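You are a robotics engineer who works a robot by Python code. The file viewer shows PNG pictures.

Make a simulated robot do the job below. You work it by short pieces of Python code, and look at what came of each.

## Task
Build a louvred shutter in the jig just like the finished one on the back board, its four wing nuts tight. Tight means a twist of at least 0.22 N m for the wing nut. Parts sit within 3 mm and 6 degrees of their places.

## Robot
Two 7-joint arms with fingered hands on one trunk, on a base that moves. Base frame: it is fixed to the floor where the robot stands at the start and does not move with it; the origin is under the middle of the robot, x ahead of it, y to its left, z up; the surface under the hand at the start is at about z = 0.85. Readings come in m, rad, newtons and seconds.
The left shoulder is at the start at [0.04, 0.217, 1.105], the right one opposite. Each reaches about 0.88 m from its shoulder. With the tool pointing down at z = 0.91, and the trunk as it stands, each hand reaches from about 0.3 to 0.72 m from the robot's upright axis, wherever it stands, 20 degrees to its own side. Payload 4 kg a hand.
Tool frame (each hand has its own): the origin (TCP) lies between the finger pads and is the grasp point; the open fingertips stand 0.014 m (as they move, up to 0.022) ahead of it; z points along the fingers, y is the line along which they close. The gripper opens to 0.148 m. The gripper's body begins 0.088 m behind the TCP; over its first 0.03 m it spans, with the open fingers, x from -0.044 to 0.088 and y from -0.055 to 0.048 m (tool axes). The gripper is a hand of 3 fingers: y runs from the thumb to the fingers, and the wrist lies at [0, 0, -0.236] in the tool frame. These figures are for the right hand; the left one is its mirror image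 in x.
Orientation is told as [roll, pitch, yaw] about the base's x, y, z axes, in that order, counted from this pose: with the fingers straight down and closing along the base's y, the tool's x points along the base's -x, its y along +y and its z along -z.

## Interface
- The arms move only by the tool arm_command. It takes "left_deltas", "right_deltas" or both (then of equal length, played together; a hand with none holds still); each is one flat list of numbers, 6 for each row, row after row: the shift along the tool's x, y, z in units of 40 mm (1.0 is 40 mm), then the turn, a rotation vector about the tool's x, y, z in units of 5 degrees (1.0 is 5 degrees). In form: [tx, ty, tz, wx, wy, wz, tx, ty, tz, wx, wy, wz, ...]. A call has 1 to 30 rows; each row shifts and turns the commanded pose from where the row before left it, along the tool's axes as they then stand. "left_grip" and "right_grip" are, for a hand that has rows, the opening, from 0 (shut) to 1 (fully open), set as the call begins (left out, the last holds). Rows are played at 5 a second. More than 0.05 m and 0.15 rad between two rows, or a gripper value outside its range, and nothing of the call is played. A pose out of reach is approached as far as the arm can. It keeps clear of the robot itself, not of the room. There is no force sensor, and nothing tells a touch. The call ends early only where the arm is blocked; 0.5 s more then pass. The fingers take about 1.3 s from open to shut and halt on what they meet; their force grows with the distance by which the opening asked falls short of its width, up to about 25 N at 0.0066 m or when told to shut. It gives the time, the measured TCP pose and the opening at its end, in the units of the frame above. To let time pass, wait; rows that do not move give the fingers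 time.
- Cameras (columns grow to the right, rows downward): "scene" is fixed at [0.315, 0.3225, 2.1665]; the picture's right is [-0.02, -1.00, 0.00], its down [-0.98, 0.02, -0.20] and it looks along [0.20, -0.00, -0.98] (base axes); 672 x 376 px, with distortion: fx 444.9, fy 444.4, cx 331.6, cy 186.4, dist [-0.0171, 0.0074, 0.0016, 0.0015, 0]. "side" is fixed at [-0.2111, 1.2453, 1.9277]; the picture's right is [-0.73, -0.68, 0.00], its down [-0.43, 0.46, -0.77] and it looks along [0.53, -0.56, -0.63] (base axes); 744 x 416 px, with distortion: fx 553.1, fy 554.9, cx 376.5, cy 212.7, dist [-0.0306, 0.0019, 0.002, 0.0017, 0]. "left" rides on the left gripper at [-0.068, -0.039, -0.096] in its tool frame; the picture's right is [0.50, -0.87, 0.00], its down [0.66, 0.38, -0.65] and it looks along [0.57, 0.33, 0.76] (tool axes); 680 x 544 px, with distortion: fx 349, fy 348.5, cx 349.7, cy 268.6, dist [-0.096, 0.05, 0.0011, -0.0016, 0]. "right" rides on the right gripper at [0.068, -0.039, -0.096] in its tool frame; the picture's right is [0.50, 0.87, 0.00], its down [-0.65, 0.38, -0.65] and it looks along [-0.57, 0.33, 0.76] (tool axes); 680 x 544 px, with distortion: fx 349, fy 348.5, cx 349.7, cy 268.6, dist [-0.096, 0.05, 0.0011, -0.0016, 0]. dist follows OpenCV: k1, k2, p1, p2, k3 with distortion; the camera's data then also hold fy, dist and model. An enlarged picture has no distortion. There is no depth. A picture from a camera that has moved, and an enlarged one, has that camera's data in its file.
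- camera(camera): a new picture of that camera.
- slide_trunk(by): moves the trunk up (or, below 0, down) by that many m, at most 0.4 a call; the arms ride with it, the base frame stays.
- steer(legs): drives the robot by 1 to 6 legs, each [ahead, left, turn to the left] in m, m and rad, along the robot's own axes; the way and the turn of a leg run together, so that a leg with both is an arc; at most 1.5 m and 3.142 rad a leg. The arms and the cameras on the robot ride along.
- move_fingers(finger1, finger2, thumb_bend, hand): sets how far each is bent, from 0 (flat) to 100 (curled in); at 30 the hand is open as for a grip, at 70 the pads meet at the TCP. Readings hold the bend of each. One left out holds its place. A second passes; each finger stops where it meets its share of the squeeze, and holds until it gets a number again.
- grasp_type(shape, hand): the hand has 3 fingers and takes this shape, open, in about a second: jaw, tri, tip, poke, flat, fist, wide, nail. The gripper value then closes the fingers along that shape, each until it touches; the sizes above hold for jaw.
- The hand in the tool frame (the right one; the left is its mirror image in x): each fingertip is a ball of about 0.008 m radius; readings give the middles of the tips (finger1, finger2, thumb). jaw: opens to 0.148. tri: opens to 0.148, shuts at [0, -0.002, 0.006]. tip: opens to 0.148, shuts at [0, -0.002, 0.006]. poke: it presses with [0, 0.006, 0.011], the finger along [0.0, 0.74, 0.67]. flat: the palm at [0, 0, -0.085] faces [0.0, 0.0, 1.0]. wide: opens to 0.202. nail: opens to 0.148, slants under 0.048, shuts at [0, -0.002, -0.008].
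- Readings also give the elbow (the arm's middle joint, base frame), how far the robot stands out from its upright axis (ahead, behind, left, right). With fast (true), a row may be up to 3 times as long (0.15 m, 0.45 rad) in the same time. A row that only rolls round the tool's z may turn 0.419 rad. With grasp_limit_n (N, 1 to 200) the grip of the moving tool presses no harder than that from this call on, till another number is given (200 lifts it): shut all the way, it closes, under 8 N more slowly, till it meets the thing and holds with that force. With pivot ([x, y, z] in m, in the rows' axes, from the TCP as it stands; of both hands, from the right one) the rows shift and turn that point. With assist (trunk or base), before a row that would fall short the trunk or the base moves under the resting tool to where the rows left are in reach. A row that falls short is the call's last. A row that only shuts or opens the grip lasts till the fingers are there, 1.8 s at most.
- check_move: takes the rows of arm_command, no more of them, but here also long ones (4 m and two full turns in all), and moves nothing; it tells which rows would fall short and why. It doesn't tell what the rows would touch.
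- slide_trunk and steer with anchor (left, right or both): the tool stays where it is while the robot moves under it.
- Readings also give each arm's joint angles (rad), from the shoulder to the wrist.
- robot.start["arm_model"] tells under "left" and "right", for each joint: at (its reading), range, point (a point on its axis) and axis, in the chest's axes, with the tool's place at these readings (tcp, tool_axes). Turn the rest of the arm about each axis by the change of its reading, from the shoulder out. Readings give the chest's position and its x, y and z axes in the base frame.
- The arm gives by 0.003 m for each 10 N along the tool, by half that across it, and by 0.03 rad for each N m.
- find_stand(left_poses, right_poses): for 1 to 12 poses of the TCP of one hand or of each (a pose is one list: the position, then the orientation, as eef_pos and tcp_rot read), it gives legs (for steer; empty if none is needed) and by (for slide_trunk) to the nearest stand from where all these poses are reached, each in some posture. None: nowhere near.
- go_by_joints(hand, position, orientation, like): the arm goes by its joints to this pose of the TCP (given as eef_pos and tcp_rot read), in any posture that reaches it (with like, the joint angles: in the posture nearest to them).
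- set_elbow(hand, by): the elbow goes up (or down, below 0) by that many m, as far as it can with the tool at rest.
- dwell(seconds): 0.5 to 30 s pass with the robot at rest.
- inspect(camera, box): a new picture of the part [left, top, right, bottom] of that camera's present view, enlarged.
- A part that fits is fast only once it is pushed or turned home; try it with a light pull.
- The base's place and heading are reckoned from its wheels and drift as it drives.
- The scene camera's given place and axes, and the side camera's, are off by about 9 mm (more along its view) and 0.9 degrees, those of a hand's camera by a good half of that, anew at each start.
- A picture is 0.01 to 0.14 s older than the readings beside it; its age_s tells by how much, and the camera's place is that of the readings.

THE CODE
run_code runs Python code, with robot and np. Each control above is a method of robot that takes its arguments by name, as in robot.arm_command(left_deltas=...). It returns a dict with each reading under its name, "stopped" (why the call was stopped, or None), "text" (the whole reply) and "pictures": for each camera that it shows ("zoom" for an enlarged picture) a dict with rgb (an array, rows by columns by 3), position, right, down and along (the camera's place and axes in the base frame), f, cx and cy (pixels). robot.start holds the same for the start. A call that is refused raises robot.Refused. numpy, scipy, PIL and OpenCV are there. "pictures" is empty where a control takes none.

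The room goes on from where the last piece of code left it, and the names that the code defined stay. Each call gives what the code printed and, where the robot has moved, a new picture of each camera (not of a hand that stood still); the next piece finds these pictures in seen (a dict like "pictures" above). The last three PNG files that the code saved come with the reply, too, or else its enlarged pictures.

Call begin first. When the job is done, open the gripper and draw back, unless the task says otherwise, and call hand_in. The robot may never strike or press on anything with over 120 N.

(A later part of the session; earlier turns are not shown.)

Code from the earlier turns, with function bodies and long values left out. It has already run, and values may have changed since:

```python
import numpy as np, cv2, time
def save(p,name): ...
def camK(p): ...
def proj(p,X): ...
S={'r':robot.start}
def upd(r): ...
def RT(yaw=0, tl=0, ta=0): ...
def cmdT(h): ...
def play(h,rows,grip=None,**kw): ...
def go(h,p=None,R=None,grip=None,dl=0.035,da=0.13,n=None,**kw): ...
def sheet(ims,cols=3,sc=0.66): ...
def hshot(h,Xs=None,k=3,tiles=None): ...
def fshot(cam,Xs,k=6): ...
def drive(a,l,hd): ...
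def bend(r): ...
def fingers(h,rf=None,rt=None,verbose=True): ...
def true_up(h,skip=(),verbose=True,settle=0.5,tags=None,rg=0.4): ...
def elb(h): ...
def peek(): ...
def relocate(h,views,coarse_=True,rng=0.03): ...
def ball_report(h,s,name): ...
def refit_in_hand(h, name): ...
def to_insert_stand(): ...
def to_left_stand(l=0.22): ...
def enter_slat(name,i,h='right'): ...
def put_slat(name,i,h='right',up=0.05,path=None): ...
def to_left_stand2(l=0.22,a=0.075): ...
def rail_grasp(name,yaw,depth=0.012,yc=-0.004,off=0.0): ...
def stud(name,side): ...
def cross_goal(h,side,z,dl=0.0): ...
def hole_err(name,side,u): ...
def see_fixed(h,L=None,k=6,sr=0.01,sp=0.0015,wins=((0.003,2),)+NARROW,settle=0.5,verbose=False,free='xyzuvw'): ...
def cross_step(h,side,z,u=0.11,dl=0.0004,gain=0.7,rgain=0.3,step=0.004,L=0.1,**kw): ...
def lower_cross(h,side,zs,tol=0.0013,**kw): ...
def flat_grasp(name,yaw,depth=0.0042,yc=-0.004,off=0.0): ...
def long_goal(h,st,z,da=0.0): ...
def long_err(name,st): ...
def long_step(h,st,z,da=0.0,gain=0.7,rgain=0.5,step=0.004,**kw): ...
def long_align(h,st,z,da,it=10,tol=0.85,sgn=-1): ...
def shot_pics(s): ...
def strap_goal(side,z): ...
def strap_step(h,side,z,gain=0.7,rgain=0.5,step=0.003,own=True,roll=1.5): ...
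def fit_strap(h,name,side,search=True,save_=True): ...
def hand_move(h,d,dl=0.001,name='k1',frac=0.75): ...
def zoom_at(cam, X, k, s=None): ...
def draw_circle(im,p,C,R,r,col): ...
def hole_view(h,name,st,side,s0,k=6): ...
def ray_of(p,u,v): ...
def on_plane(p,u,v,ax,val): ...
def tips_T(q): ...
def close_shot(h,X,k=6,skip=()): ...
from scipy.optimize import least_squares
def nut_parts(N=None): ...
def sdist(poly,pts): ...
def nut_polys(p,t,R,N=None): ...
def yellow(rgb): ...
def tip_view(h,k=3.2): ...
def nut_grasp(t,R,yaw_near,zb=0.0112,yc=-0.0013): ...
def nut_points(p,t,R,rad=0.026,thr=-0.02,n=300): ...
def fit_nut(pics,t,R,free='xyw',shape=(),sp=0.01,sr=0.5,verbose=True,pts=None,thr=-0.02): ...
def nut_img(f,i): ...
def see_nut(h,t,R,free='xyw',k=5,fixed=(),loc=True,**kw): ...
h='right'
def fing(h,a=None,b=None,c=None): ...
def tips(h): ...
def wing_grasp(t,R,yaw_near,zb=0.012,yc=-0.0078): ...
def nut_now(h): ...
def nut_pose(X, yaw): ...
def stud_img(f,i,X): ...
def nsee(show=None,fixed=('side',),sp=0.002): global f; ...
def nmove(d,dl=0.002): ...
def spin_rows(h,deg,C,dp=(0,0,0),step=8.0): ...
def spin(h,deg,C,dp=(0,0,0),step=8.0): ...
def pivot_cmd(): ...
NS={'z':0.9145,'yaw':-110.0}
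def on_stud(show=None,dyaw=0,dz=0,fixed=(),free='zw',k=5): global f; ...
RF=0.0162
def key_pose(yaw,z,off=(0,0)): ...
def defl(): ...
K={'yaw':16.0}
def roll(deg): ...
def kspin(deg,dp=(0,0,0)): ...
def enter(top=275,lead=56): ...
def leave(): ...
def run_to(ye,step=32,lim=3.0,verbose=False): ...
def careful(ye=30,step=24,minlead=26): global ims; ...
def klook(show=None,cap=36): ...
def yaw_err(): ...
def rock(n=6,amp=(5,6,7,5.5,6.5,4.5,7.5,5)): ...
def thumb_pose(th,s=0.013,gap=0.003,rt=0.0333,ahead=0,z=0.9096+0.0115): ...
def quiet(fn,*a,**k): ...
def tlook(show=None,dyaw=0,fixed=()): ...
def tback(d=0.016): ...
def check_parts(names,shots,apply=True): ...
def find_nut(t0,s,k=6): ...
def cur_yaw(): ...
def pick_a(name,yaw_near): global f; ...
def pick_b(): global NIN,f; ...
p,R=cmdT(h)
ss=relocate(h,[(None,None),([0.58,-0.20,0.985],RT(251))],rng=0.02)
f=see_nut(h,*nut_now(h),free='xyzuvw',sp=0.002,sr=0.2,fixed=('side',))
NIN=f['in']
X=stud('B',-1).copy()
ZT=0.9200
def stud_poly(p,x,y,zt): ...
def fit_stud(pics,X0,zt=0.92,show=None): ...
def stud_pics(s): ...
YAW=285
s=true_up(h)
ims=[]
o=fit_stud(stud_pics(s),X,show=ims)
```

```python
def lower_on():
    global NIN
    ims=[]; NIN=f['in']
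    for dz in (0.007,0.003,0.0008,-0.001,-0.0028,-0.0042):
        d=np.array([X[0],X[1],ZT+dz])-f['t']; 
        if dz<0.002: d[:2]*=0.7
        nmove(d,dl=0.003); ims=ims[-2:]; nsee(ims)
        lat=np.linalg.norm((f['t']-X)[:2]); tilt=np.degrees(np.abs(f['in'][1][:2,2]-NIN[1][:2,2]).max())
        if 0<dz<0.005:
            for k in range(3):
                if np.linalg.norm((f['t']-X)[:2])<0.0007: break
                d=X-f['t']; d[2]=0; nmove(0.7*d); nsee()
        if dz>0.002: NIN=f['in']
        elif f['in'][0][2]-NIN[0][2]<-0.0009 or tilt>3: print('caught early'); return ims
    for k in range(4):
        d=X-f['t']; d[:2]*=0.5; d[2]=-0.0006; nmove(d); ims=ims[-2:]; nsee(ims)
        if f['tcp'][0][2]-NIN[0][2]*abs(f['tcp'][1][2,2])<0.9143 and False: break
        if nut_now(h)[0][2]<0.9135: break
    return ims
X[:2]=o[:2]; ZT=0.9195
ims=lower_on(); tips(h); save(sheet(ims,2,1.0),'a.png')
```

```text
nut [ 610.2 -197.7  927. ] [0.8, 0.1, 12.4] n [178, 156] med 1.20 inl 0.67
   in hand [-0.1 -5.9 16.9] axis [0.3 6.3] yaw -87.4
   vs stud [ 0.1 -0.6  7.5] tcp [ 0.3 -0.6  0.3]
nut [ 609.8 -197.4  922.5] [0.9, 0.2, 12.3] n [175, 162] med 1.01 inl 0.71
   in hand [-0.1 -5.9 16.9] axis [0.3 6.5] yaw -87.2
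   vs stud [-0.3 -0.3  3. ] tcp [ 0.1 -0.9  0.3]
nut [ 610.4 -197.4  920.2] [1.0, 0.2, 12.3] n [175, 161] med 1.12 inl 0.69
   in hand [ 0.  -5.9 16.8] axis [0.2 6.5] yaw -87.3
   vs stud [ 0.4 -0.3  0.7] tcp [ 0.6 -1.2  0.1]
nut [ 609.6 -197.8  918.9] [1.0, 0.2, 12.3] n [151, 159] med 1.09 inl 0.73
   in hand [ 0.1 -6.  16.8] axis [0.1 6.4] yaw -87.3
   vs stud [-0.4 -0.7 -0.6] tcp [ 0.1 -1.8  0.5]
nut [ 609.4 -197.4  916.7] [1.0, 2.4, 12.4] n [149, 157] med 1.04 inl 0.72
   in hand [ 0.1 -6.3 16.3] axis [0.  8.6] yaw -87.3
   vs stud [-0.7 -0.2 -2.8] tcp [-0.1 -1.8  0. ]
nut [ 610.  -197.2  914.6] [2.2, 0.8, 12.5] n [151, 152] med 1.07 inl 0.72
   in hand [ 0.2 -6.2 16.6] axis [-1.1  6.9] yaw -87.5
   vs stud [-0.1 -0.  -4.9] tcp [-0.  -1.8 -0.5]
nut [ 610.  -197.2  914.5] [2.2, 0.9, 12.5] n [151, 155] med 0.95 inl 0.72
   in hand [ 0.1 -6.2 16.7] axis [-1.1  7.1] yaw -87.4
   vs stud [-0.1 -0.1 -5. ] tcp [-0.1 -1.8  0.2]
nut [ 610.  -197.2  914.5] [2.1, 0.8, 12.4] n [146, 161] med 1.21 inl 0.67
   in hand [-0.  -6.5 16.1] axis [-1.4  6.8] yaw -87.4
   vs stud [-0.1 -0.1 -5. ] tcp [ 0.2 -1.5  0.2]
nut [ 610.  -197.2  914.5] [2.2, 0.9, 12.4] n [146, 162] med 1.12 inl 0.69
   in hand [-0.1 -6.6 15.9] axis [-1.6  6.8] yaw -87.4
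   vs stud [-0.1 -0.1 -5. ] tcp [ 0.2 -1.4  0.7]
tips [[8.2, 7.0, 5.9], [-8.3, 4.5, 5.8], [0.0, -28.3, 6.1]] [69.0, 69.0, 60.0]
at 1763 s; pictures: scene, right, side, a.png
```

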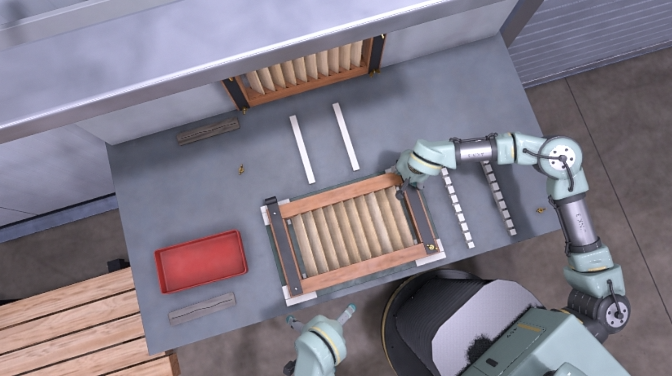

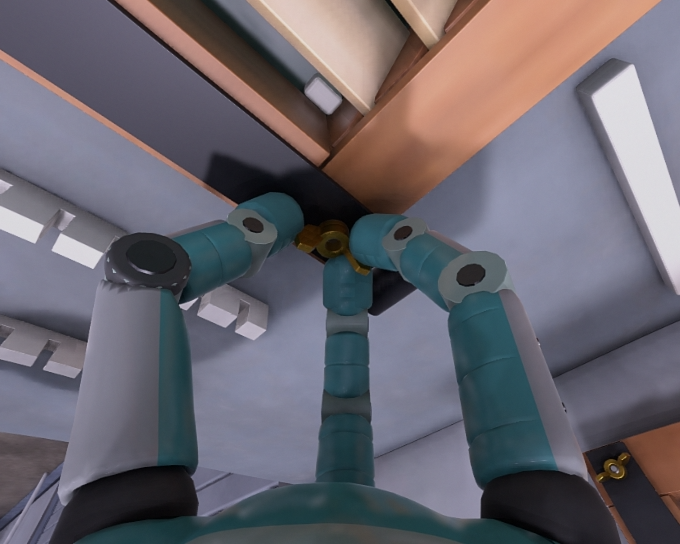

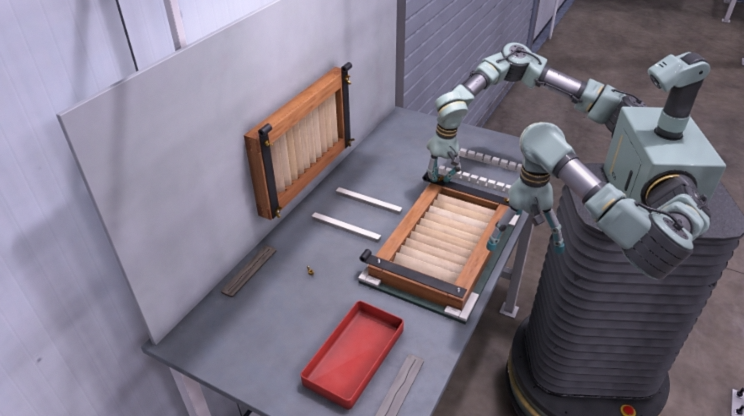

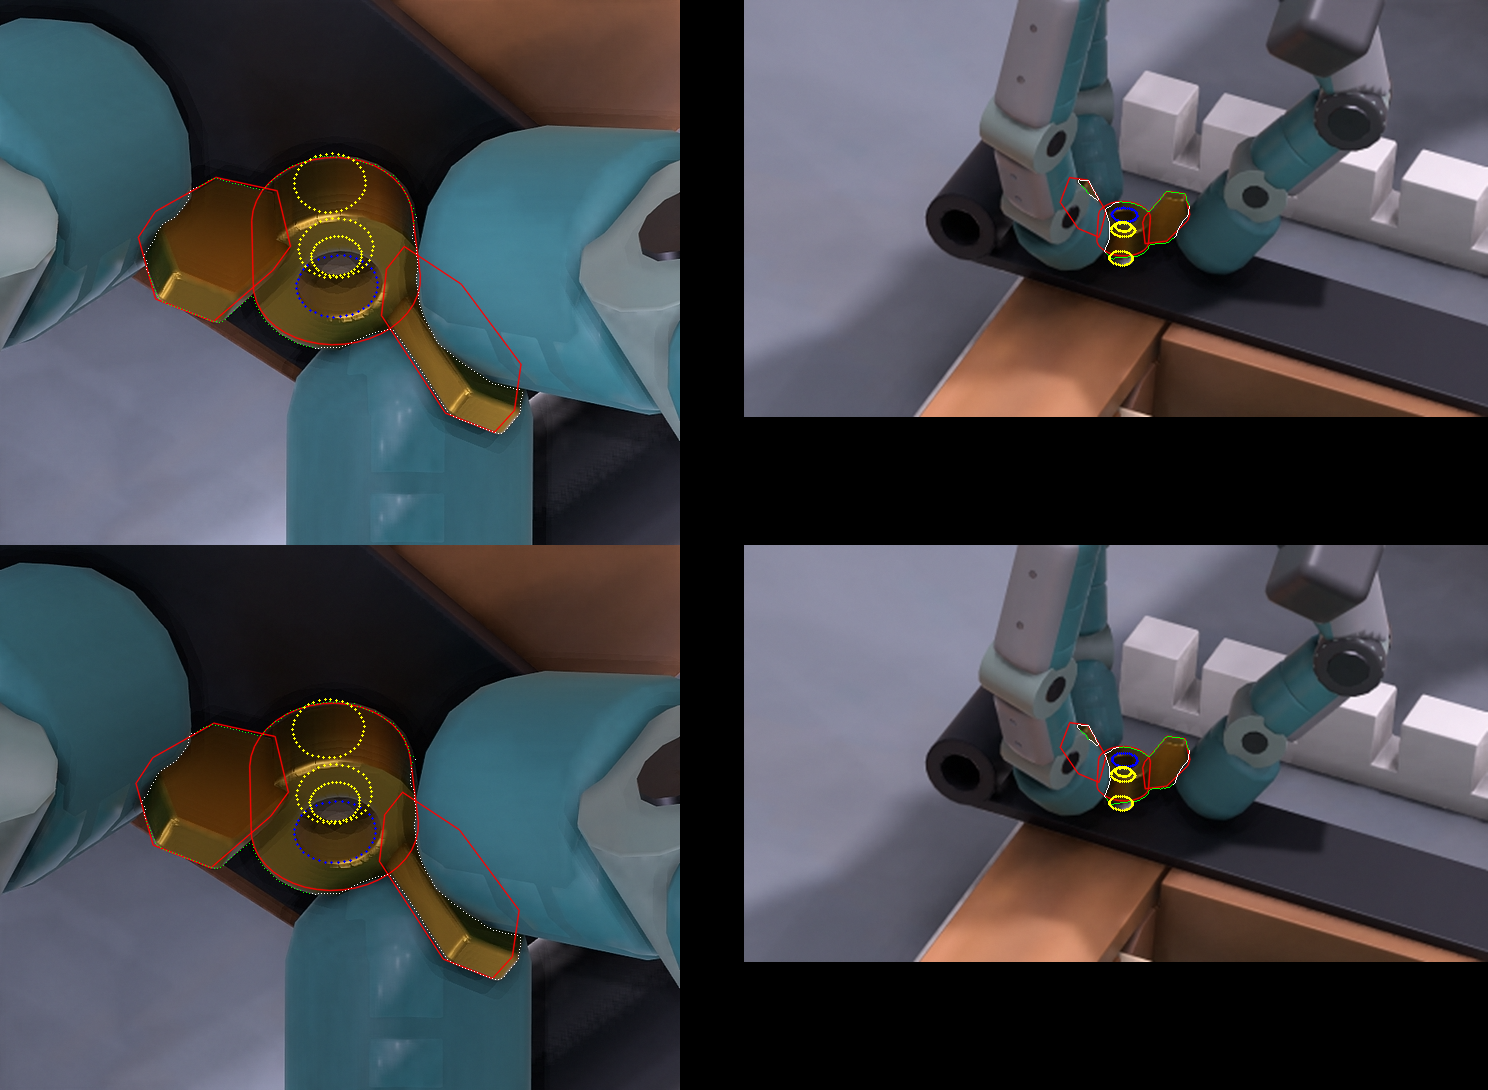

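```python
NS.update(z=f['t'][2],yaw=float(np.degrees(np.arctan2(f['R'][1,0],f['R'][0,0])))); Y0=NS['yaw']; Z0=(0.9145,Y0); print(Y0)
def start_turn(total,n,show):
    for k in range(n):
        pt,Rt=f['tcp']; e=np.array([X[0],X[1],0])-(pt+Rt@NIN[0]); e[2]=0; d=-total/n
        quiet(spin,h,d,pivot_cmd(),dp=0.6*e+[0,0,d/360*0.001]); K['yaw']+=d
        on_stud(show,d+(10 if k==0 else 0),0,free='xyzuvw',fixed=('side',)); print('   e',np.round(e*1000,1))
ims=[]; start_turn(129,3,ims); tips(h)
save(sheet(ims,2,0.9),'a.png')
```

```text
12.422465433692738
nut [ 610.3 -196.6  915.3] [0.9, -0.2, -12.2] n [192, 206] med 1.72 inl 0.53
   in hand [-1.4 -6.2 14.1] axis [-0.   6.5] yaw 73.9
   z 915.34 yaw -12.2 tcp-cmd [ 1.3 -0.1 -0.2] q7 -1.768
   e [-0.7 -0.2  0. ]
nut [ 611.8 -195.7  917.5] [0.5, 0.8, -58.9] n [177, 0] med 0.75 inl 0.98
   in hand [ 0.4 -7.  12.1] axis [0.7 7.6] yaw 77.7
   z 917.48 yaw -58.9 tcp-cmd [ 2.6 -0.9  0.2] q7 -1.121
   e [-1.4 -1.5  0. ]
nut [ 610.6 -197.2  914.8] [2.0, -0.2, -102.5] n [179, 116] med 1.56 inl 0.56
   in hand [-0.6 -5.9 14.5] axis [-0.9  6.6] yaw 78.5
   z 914.78 yaw -102.5 tcp-cmd [ 2.8 -1.4 -0.1] q7 -0.475
   e [-1.9  0.3  0. ]
tips [[10.0, 3.4, 6.8], [-6.9, 6.2, 5.6], [0.0, -28.3, 6.1]] [68.0, 70.0, 59.0]
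at 1768 s; pictures: scene, right, side, a.png
```

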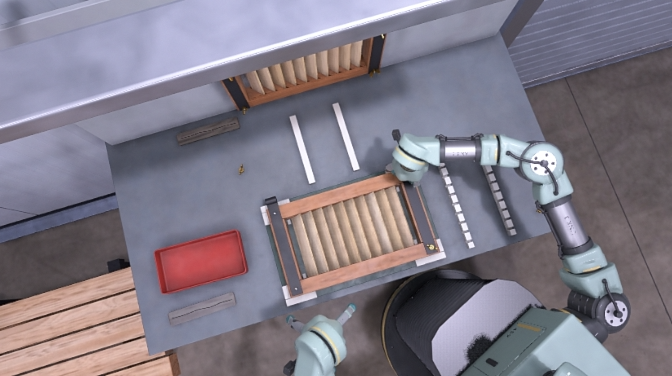

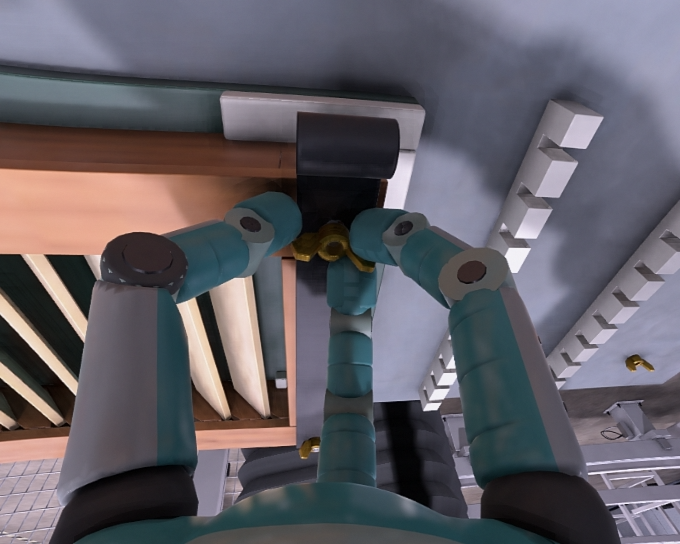

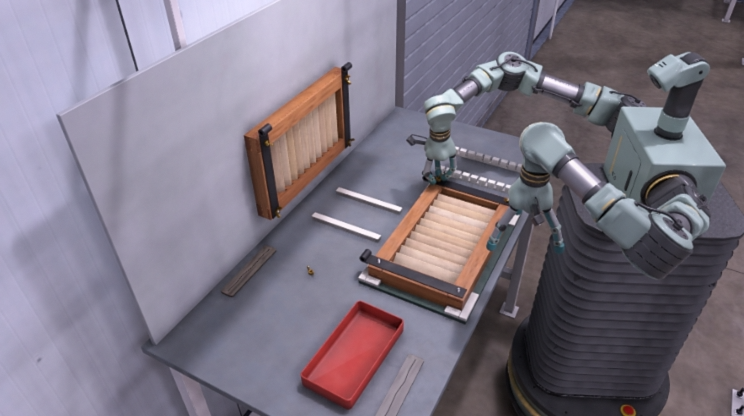

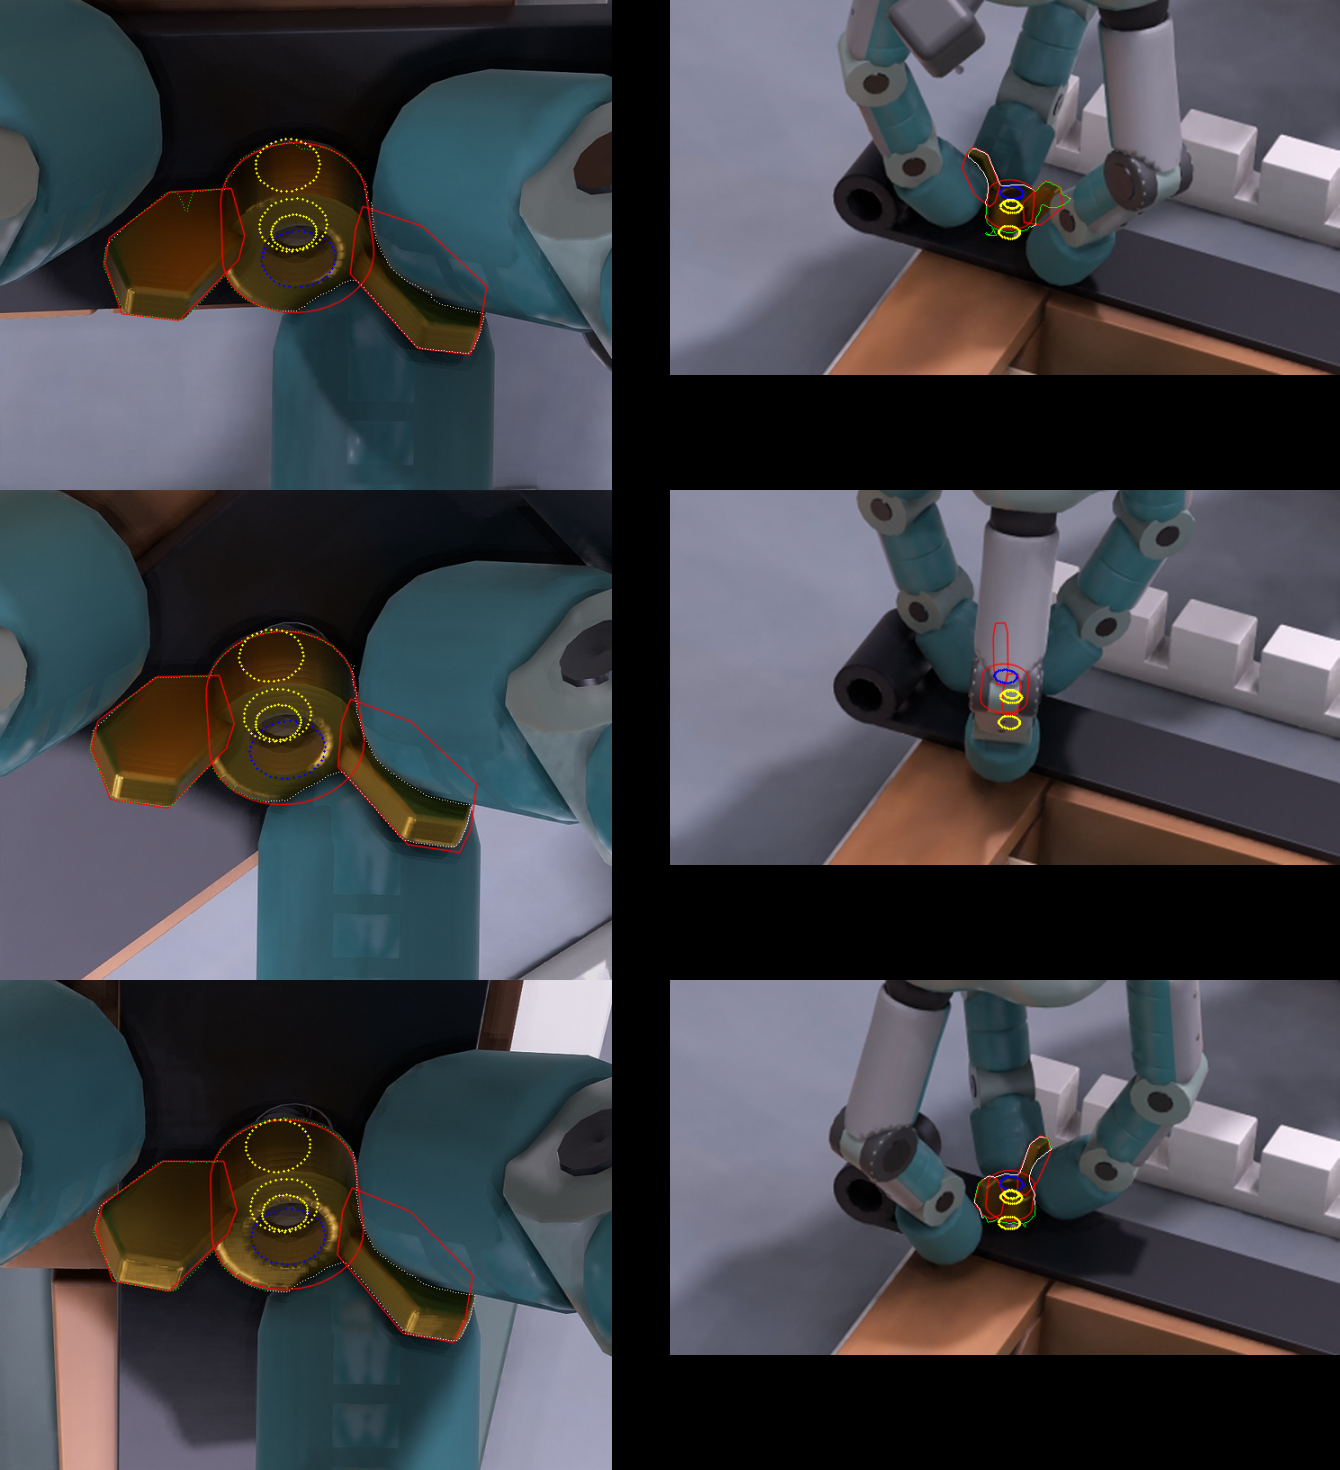

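```python
def release_to_key():
    quiet(spin,h,8,pivot_cmd(),dp=[0,0,0.001]); K['yaw']+=8
    fingers(h,0.018,0.036); upd(robot.dwell(seconds=0.5))
    p,R=cmdT(h); go(h,p+[0,0,0.04],R,dl=0.01); go(h,*key_pose(K['yaw'],0.9145+0.05))
    play(h,[[0]*6],grasp_limit_n=15); fing(h,bend(0.024),bend(0.024),0); upd(robot.dwell(seconds=2))
    play(h,[[0]*6],grasp_limit_n=5); fingers(h,RF,None); upd(robot.dwell(seconds=1)); tips(h); print(defl())
    s=true_up(h)
def zb(): return max(0.012,(0.9232 if X[0]>0.5 else 0.9215)-NS['z'])
def enter(top=275,lead=56):
    y=NS['yaw']+lead; y+=180*np.floor((top-y)/180)
    roll(y-K['yaw']); go(h,*key_pose(y,NS['z']+0.031),dl=0.02); s=true_up(h,verbose=False)
    go(h,*key_pose(y,NS['z']+zb()),dl=0.008); K['yaw']=y
    K['off']=180*np.round((y-lead-NS['yaw'])/180)
def stroke(ye=30,step=48,top=275,minlead=26,look_every=True):
    enter(top); quiet(klook,None,56)
    while K['yaw']>ye+0.5:
        c=K['c'].copy(); c[2]-=zb(); d=min(step,K['yaw']-ye)
        if K['yaw']-d-ye<12: d=K['yaw']-ye
        quiet(kspin,-d,dp=-0.5*c); ims[:]=ims[-3:]
        if step<30 or K['yaw']<=ye+0.5: klook(ims,cap=33)
        else: quiet(klook,ims,33)
        if K['lead']<minlead: print('lead',K['lead'],'at nut',NS['yaw']); return False
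    return True
def zcheck():
    f_=fit_nut(f['pics'],np.array([X[0],X[1],NS['z']]),f['R'],'zw',sp=0.003,sr=0.1,verbose=False); print('    z seen %.2f model %.2f'%(f_['t'][2]*1000,NS['z']*1000))
release_to_key(); ims=[]; NS['z']=0.9142; on_stud(ims,free='xyzuvw',fixed=('side',)); 
for k in range(4):
    ok=stroke(); zcheck()
    if not ok: break
    leave()
save(sheet(ims,2,0.9),'a.png')
```

```text
tips [[15.6, 7.7, 7.2], [-13.8, 6.9, 5.8], [-0.1, -37.9, 5.9]] [64.0, 67.0, 54.0]
tips [[21.0, 11.6, 6.1], [-21.4, 11.8, 5.6], [0.4, -89.6, -1.8]] [61.0, 61.0, 38.0]
tips [[15.5, 9.4, 6.8], [-15.2, 9.4, 6.3], [0.4, -115.7, -16.2]] [65.0, 65.0, 8.0]
tips [[15.5, 9.4, 6.8], [-15.2, 9.4, 6.3], [0.3, -118.4, -18.9]] [65.0, 65.0, 1.0]
[-0.4  0.5  0.6  0.4  1.   0.5]
true-cmd [ 2.8 -0.3  0.1 -1.9 -0.2 -6. ] n 1552 med 0.24 inl 0.91
nut [ 610.3 -197.1  914.5] [1.7, 0.1, -103.4] n [518, 274] med 1.05 inl 0.85
   in hand [-2.5  9.1 55.9] axis [-1.7  0.3] yaw 87.1
   z 914.54 yaw -103.5 tcp-cmd [0. 0. 0.] q7 -0.602
hand 30.0 (cam +0.38, read +0.41) nut -185.1 lead 35.4 nutxy [0.5 0.1] centre [-1.4 -0.7 12.2] defl [-0.4 -1.4  0.4 -0.2 -0.5  1.5] med 1.8
    z seen 914.10 model 913.96
hand 30.0 (cam -0.02, read -0.11) nut -368.4 lead 38.4 nutxy [0.5 0. ] centre [-0.8 -0.8 12. ] defl [-0.8  0.   1.5 -0.2  0.   0.2] med 1.7
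    z seen 913.51 model 913.46
hand 30.0 (cam -0.18, read -0.11) nut -544.8 lead 34.6 nutxy [0.4 0.1] centre [-1.5 -1.  12.2] defl [-0.2  0.4  1.   0.2  0.1  0.5] med 2.0
    z seen 913.00 model 912.96
hand 30.0 (cam -0.06, read -0.16) nut -722.3 lead 32.3 nutxy [0.4 0.1] centre [-0.8 -1.2 12. ] defl [0.4 0.3 0.6 0.9 0.7 0.1] med 1.6
    z seen 912.59 model 912.46
at 1832 s; pictures: scene, right, side, a.png
```

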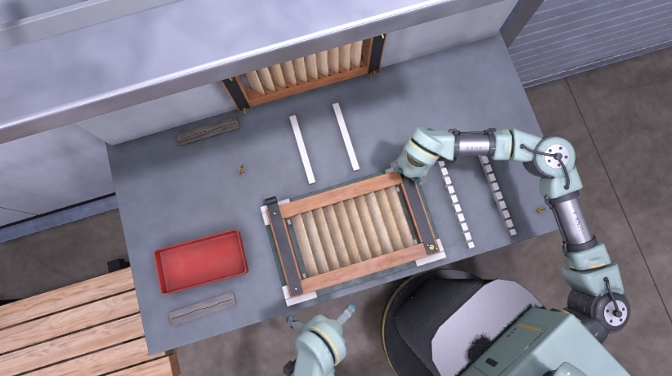

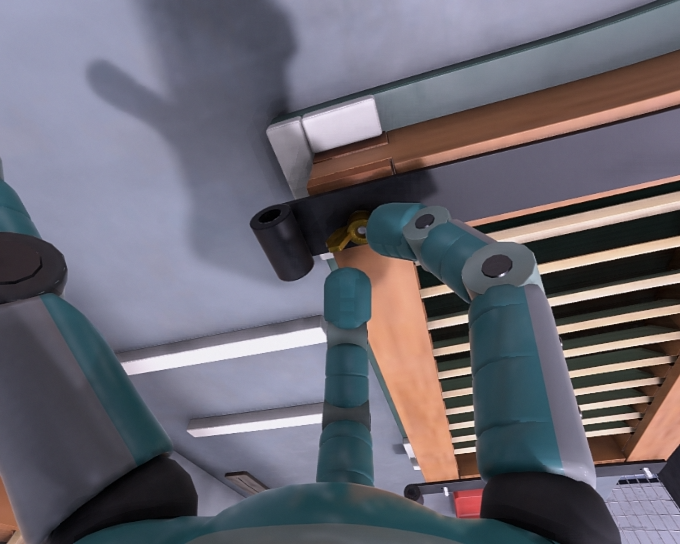

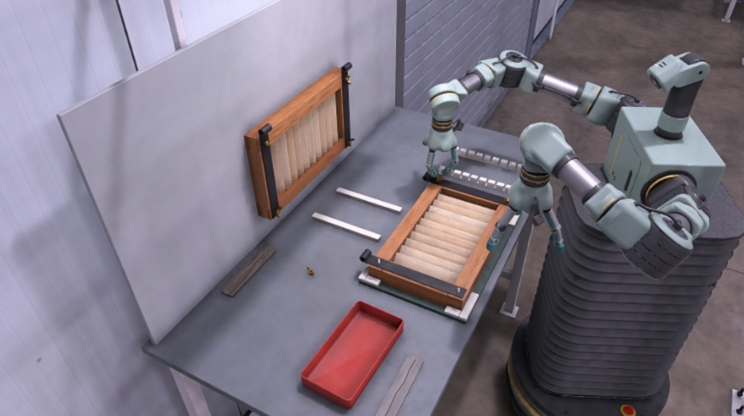

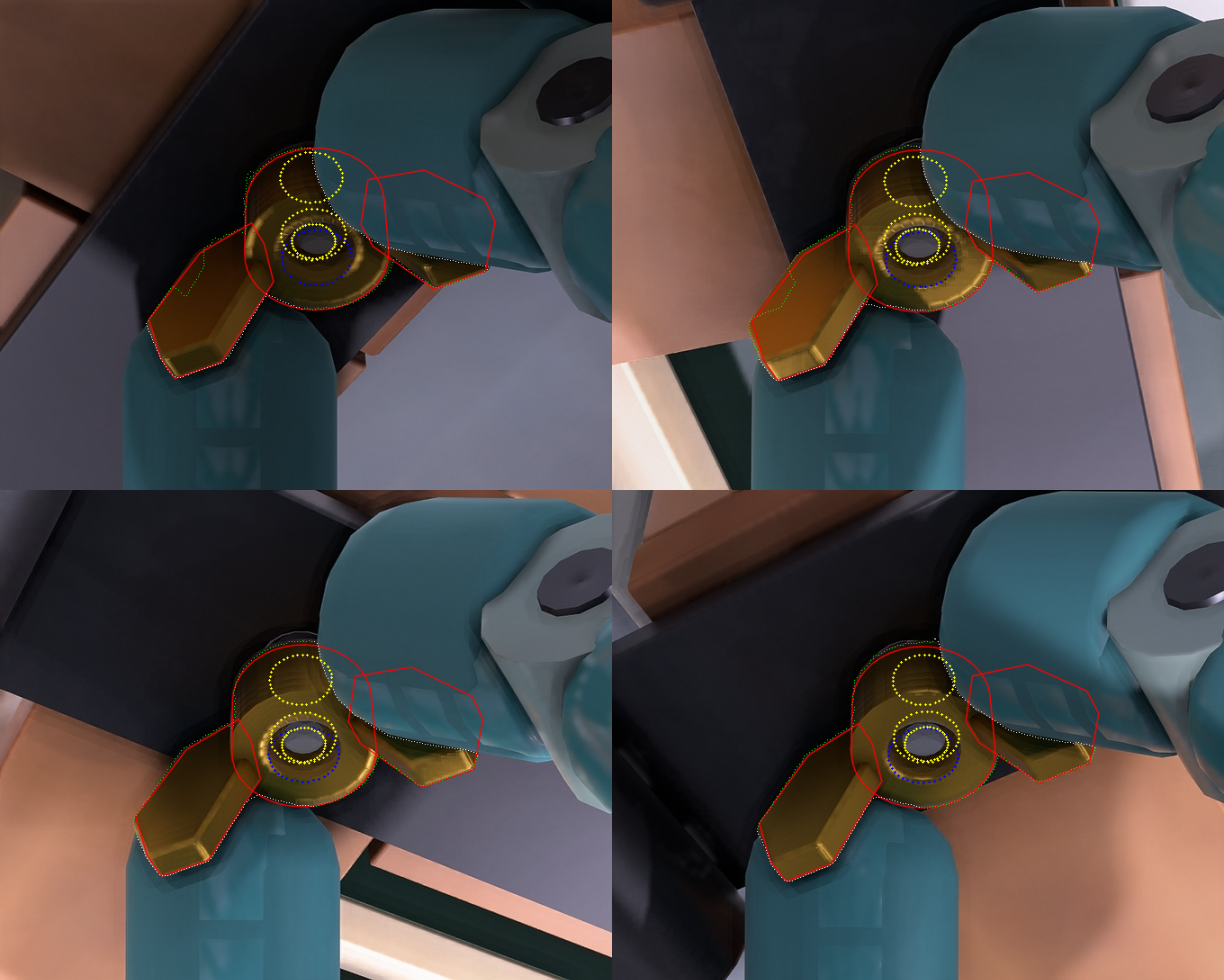

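```python
X[:2]+=[0.0003,0.0]
for k in range(5):
    ok=stroke(); zcheck()
    if not ok: break
    leave()
if ok:
    ok=stroke(ye=75,step=28); zcheck()
    if ok: leave()
save(sheet(ims,2,0.9),'a.png')
```

```text
hand 30.0 (cam +0.15, read +0.18) nut -904.8 lead 35.0 nutxy [0.2 0. ] centre [-0.9 -1.1 11.8] defl [-0.5  0.1  1.2 -0.3  0.   0.8] med 2.3
    z seen 912.05 model 911.96
hand 30.0 (cam +0.18, read +0.29) nut -1085.5 lead 35.6 nutxy [0.2 0. ] centre [-0.7 -0.7 12. ] defl [-1.3 -0.9  0.3 -0.2  0.7  0. ] med 2.4
    z seen 911.55 model 911.46
hand 30.0 (cam +0.11, read +0.06) nut -1269.4 lead 39.5 nutxy [ 0.2 -0. ] centre [-1.8 -0.6 11.4] defl [-1.4 -1.5  0.7 -1.5 -0.4  0. ] med 2.5
    z seen 911.00 model 910.96
hand 30.0 (cam +0.30, read +0.29) nut -1446.2 lead 36.5 nutxy [0.2 0. ] centre [-1.2 -0.7 12. ] defl [-0.9 -2.1 -0.4 -0.4 -0.3  0.1] med 2.8
    z seen 910.59 model 910.46
hand 30.0 (cam +0.24, read +0.12) nut -1627.2 lead 37.5 nutxy [0.2 0.1] centre [-1.6 -1.  13.1] defl [-0.9 -0.6  1.  -0.2  0.3  0.7] med 3.1
    z seen 910.09 model 909.96
hand 200.8 (cam +0.13, read +0.11) nut -1630.1 lead 31.0 nutxy [-0.3 -0.6] centre [ 1.   0.6 13.7] defl [ 1.9  0.3 -0.  -0.1 -0.3  0.2] med 1.5
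hand 172.8 (cam +0.36, read +0.26) nut -1662.6 lead 35.7 nutxy [-0.8 -0.3] centre [ 1.7 -0.1 13.3] defl [-0.6 -0.8  0.5 -1.1 -0.3  0.3] med 3.3
hand 144.8 (cam +0.44, read +0.41) nut -1691.3 lead 36.5 nutxy [-0.6 -0.3] centre [ 0.4 -0.5 13.8] defl [-0.6 -0.8  0.5 -1.1 -0.3  0.3] med 2.6
hand 116.8 (cam +0.05, read +0.05) nut -1712.7 lead 29.5 nutxy [-0.7 -0.3] centre [ 0.  -1.8 14. ] defl [ 1.5  0.2 -2.  -1.  -0.2  0.3] med 2.2
hand 88.8 (cam -0.00, read +0.03) nut -1744.9 lead 33.6 nutxy [-0.4  0. ] centre [-0.2 -1.2 13.8] defl [ 0.6 -0.1 -1.  -0.1  0.3  0.6] med 2.0
hand 75.0 (cam +0.18, read +0.16) nut -1757.5 lead 32.7 nutxy [-0.5  0. ] centre [-0.5 -0.2 13.2] defl [ 1.   0.5  0.3  0.8 -0.2  1. ] med 1.8
    z seen 909.83 model 909.60
at 1919 s; pictures: scene, right, side, a.png
```

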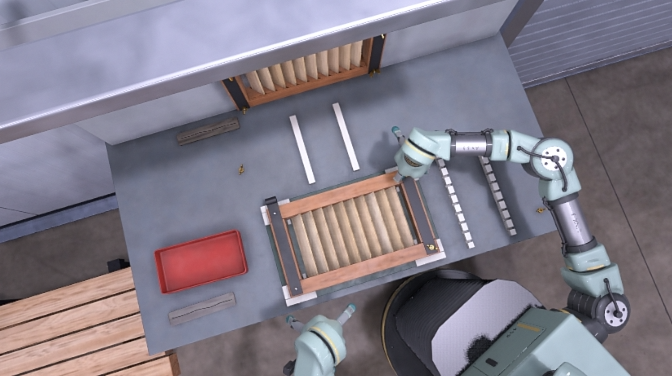

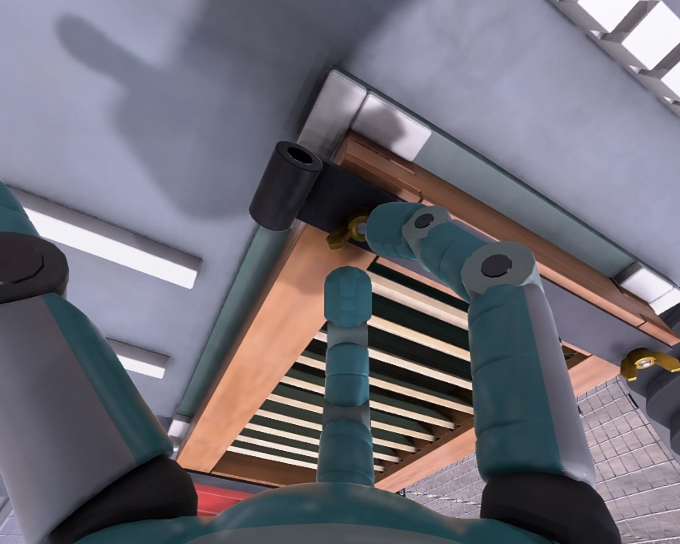

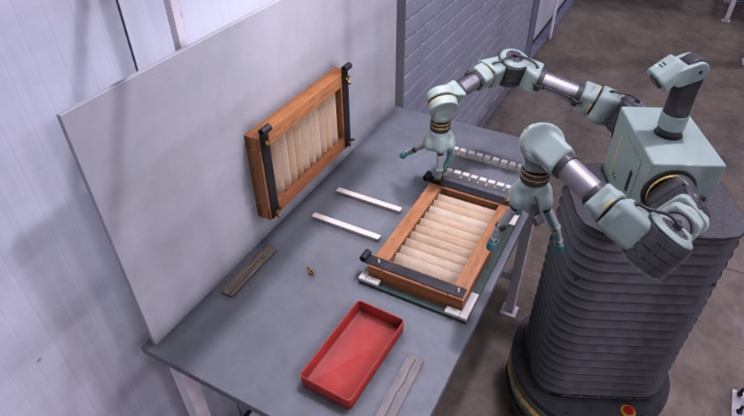

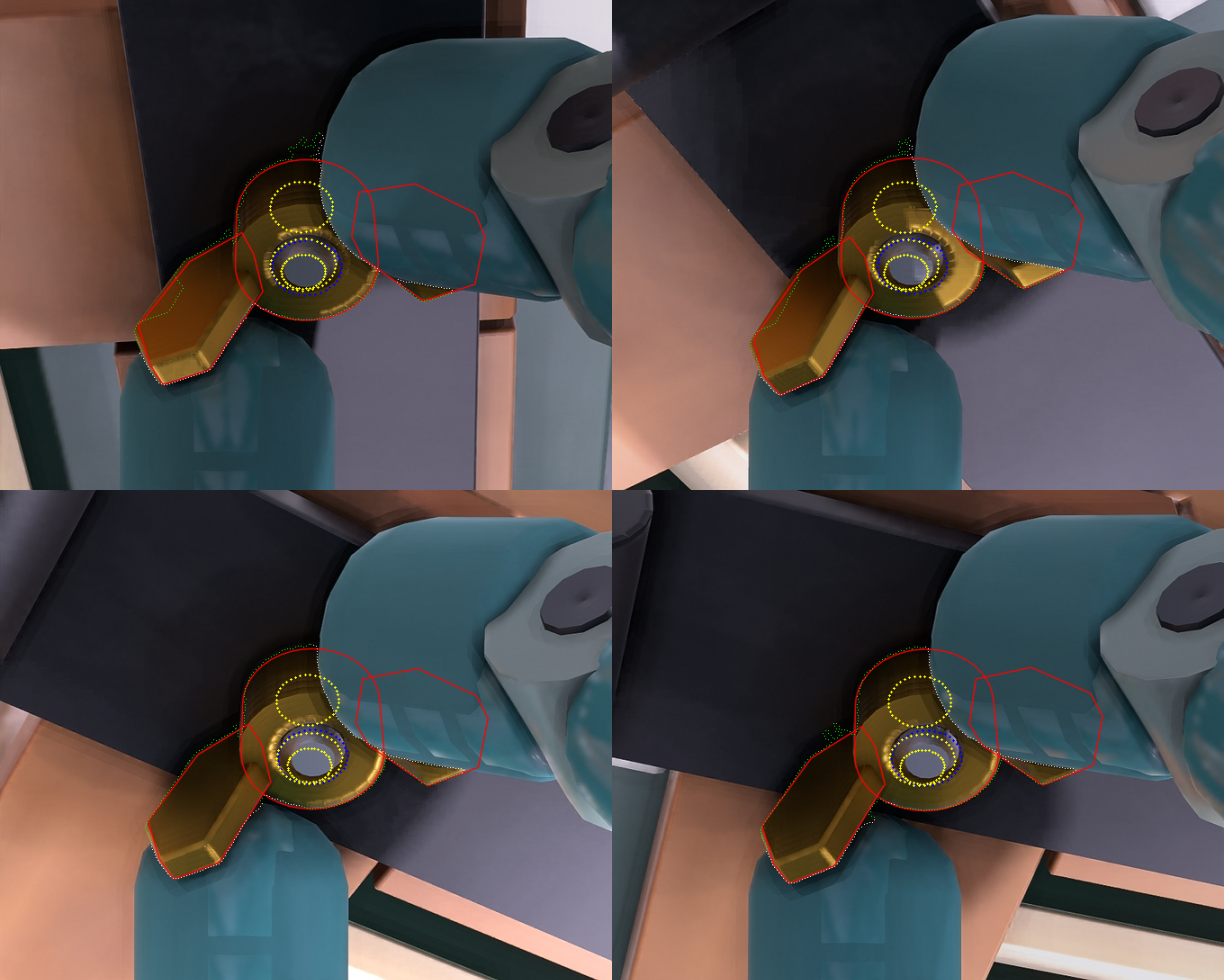

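```python
def seat_stroke(top=290,ye=15,stop=11):
    global SEAT
    SEAT=[]; enter(top); klook(ims,56); quiet(kspin,-20); klook(ims,33); lim=5
    while K['yaw']>ye+0.5:
        c=K['c'].copy(); c[2]-=zb(); d=14 if K['lead']>20 else 10
        quiet(kspin,-min(d,K['yaw']-ye),dp=-0.35*c); upd(robot.dwell(seconds=0.5)); ims[:]=ims[-3:]; klook(ims,cap=min(33,K['lead']-1.5)); SEAT.append((NS['yaw'],K['lead']))
        if K['lead']<17 and lim==5: play(h,[[0]*6],grasp_limit_n=15); lim=15
        if K['lead']<stop: return True
    return False
X[:2]=[0.6100,-0.1972]
ok=seat_stroke(); save(sheet(ims,2,0.9),'a.png')
```

```text
hand 278.5 (cam +0.19, read +0.18) nut -1757.2 lead 55.9 nutxy [ 0.4 -0.6] centre [-0.5  1.  13.4] defl [ 0.5  1.1 -0.2 -0.2 -0.3  0.6] med 2.2
hand 258.5 (cam -0.03, read -0.05) nut -1757.1 lead 35.6 nutxy [ 0.2 -0.7] centre [ 0.5  1.1 12.9] defl [ 1.1  1.1 -0.4 -0.2  0.3  0.6] med 2.0
hand 244.5 (cam +0.29, read +0.20) nut -1768.1 lead 32.9 nutxy [ 0.  -0.6] centre [ 0.9  2.  13.1] defl [ 0.3 -0.9 -1.3  0.5  0.6  0.7] med 2.0
hand 230.5 (cam +0.15, read +0.11) nut -1781.3 lead 31.9 nutxy [-0.1 -0.5] centre [ 1.   1.1 13.1] defl [ 1.3 -0.9  0.4  0.5  0.1  0.7] med 1.5
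hand 216.5 (cam +0.25, read +0.30) nut -1793.6 lead 30.4 nutxy [-0.1 -0.6] centre [ 0.7  1.  13.8] defl [1.3 0.3 0.4 0.8 0.1 0.1] med 1.5
hand 202.5 (cam +0.16, read +0.15) nut -1806.7 lead 29.4 nutxy [-0.1 -0.5] centre [ 0.9  0.6 13.4] defl [ 1.3  0.3 -1.8  0.8 -0.2  0.1] med 1.4
hand 188.5 (cam +0.11, read +0.17) nut -1818.9 lead 27.5 nutxy [-0.2 -0.4] centre [ 0.8  0.  14.2] defl [ 1.9  0.3 -0.   0.8  0.6  0.1] med 1.6
hand 174.5 (cam +0.20, read +0.30) nut -1827.0 lead 21.7 nutxy [-0.3 -0.1] centre [ 0.7 -0.5 13.8] defl [ 2.4  0.3 -1.9  1.6 -0.2  0.4] med 3.0
hand 160.5 (cam +0.12, read +0.25) nut -1837.6 lead 18.2 nutxy [-0.4 -0.3] centre [ 0.2 -0.6 13.7] defl [ 3.8  0.3 -1.2  1.6 -1.5  0.4] med 2.8
hand 150.5 (cam +0.11, read +0.17) nut -1846.0 lead 16.6 nutxy [-0.5 -0.2] centre [ 0.5 -0.2 13.7] defl [ 3.8  1.9 -1.2  1.5 -1.5 -0.4] med 2.5
hand 140.5 (cam +0.17, read +0.31) nut -1854.9 lead 15.5 nutxy [-0.4 -0.3] centre [ 0.4 -0.2 13.6] defl [ 3.8  2.6 -1.2  2.1 -1.5  0.1] med 1.2
hand 130.5 (cam +0.24, read +0.23) nut -1863.5 lead 14.2 nutxy [-1.6 -0.2] centre [ 0.7 -0.7 14.5] defl [ 5.3  2.8 -1.6  2.9 -1.   1. ] med 2.3
hand 120.5 (cam +0.26, read +0.32) nut -1871.3 lead 12.1 nutxy [-0.4 -0.3] centre [ 0.3 -0.4 13.9] defl [ 5.3  2.8 -1.6  2.9 -1.   1. ] med 2.2
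hand 110.5 (cam +0.38, read +0.41) nut -1879.0 lead 9.8 nutxy [-0.4 -0.1] centre [ 0.3 -0.8 14. ] defl [ 5.3  3.6 -1.3  2.9 -0.5  0.8] med 2.3
at 1943 s; pictures: scene, right, side, a.png
```

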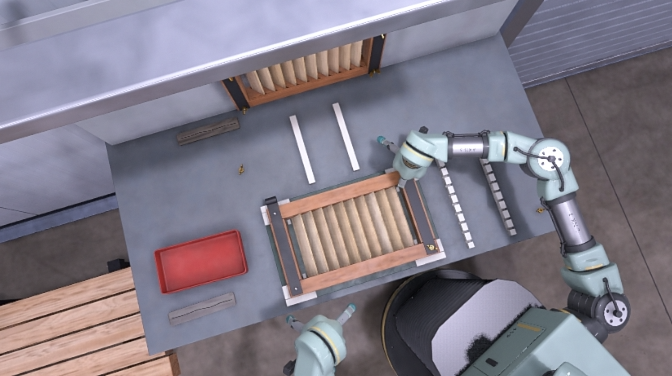

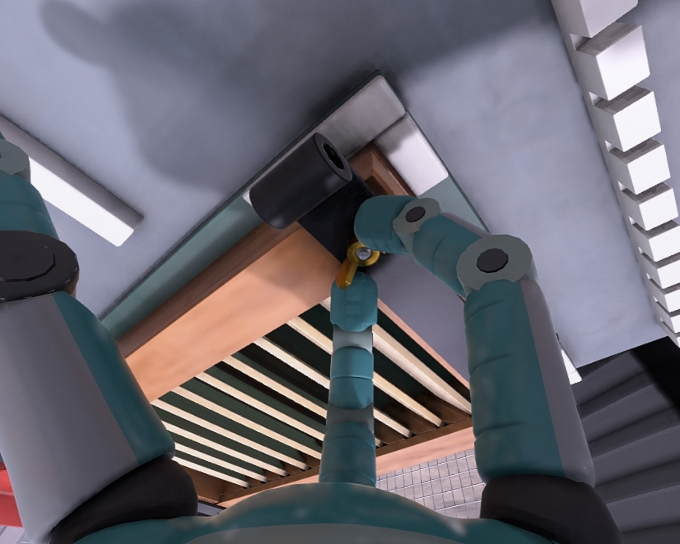

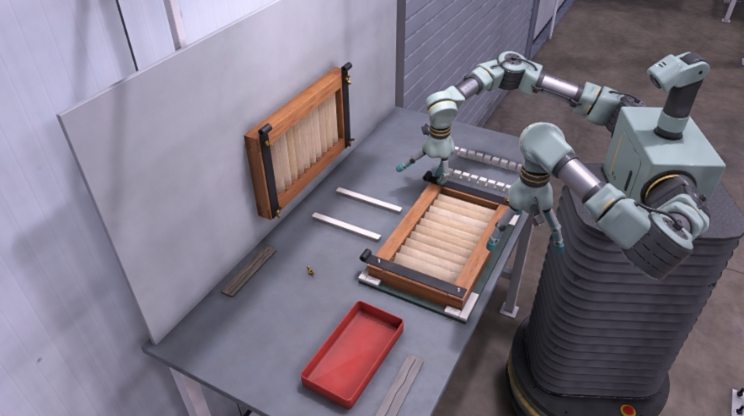

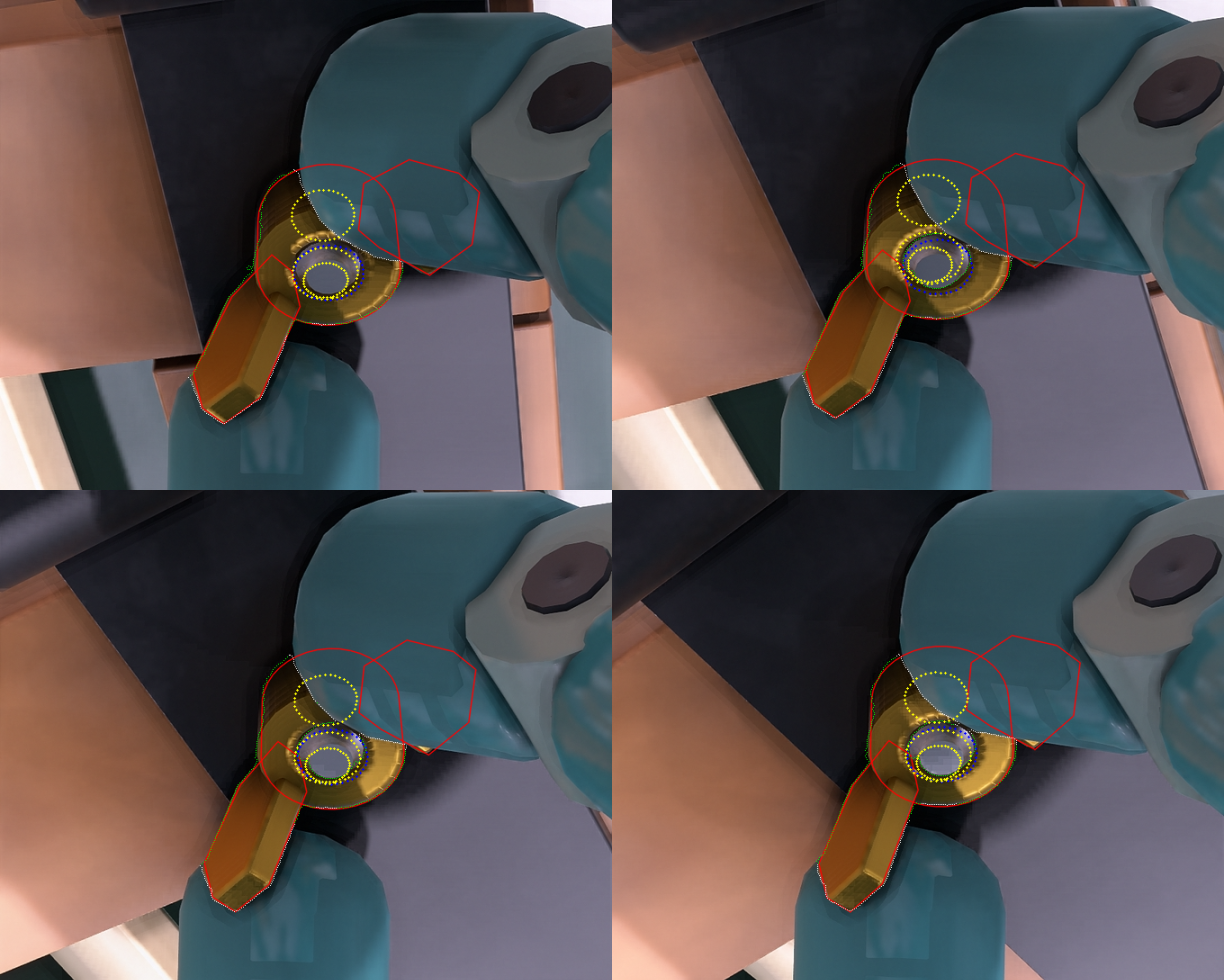

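```python
def to_thumb(th):
    """th: direction of the wing to push"""
    play(h,[[0]*6],grasp_limit_n=25); fing(h,22,22,62); upd(robot.dwell(seconds=2.5)); T_=tips(h)
    pg,Rg,yw=thumb_pose(th,s=0.0145,ahead=8,rt=-T_[2,1]/1000,z=0.9096+0.012+(T_[2,2]/1000-0.006),gap=0.003)
    yw+=360*np.round((150-yw)/360); roll(yw-K['yaw']); go(h,pg+[0,0,0.024],Rg,dl=0.012); s=true_up(h); go(h,pg,Rg,dl=0.006); upd(robot.dwell(seconds=0.5)); K['rt0']=T_[2,1]; K['th0']=th-NS['yaw']
    print('yaw',yw,S['r'][h+'_joint angles']); tlook(ims)
def off_key():
    quiet(kspin,38); p,R=cmdT(h); go(h,p+[0,0,0.045],R,dl=0.01)
def crank(target,n=12,adv=0.0028):
    for k in range(n):
        dy=np.clip((NS['yaw']+K['th0']-180-8-K['yaw']+180)%360-180,-8,0)
        p0,Ra=cmdT(h); dp=K['n']*adv+K['e']*np.clip(0.014-K['s'],-0.0008,0.0008)+[0,0,np.clip(0.0128-K['bz'],-0.0005,0.0005)]
        # turn about the thumb tip, so that only the advance adds load
        B=p0+Ra@np.array(S['r'][h+'_fingertips'][2])
        quiet(spin,h,dy if dy<-0.5 else -0.5,B,dp=dp,step=4); K['yaw']+=min(dy,-0.5); upd(robot.dwell(seconds=0.5)); ims[:]=ims[:1]+ims[1:][-2:]; tlook(ims,-3)
        yl=K['rt0']-S['r'][h+'_fingertips'][2][1]*1000
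        if NS['yaw']<=target: return 'target'
        if K['give']>0.0125: return 'give'
        if yl>5.5: return 'thumb yields'
        if np.linalg.norm((f['t']-X)[:2])>0.0025: return 'frame moves'
        if K['s']>0.0165 or K['s']<0.010: return 'place'
off_key(); ims=[]; to_thumb(NS['yaw']%180+180)
print(crank(-1930,n=6)); save(sheet(ims,2,0.9),'a.png')
```

```text
tips [[70.2, 39.7, 4.8], [-68.0, 38.7, 5.1], [-0.1, -24.4, 6.8]] [31.0, 32.0, 62.0]
tips [[79.6, 46.0, 1.0], [-79.7, 45.6, 0.6], [-0.1, -20.9, 4.7]] [22.0, 21.0, 63.0]
true-cmd [ 1.6 -0.   0.2  3.  -4.   0.4] n 1560 med 0.20 inl 0.93
yaw 93.04322326314559 [1.831, 0.476, -1.855, 1.436, -1.854, 1.73, 0.747]
nut -1877.5 xy [-0.3 -0.3] give [-0.  -0.5  0.7] thumb [ -0.1 -20.9   4.7] s,n,z [ 14.9 -11.8  11.4] med 1.4 T~0.02
nut -1877.7 xy [-0.4 -0.2] give [-0.1 -2.4  1.7] thumb [ -0.4 -18.3   1.5] s,n,z [13.7 -8.5 14.1] med 1.4 T~0.08
nut -1878.4 xy [-0.5 -0.2] give [-0.  -3.1  1.3] thumb [  0.4 -19.3   2.3] s,n,z [15.1 -7.5 13.3] med 1.3 T~0.11
nut -1882.6 xy [-0.5 -0.2] give [ 0.2 -4.9  0.5] thumb [  0.  -19.2   1.9] s,n,z [14.  -7.5 13.9] med 1.4 T~0.16
nut -1888.9 xy [-0.4  0.3] give [-1.7 -6.   1.5] thumb [  0.2 -19.3   4.1] s,n,z [12.3 -7.4 10.2] med 0.9 T~0.17
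nut -1899.9 xy [-0.4 -0.2] give [ 0.3 -7.8 -0.4] thumb [ -0.3 -18.7   4.2] s,n,z [13.5 -8.5 12.6] med 1.3 T~0.25
nut -1907.3 xy [-0.1 -0.2] give [-0.3 -8.4  0. ] thumb [  0.  -18.    4.1] s,n,z [14.  -7.1 12.5] med 1.2 T~0.27
None
at 1963 s; pictures: scene, right, side, a.png
```

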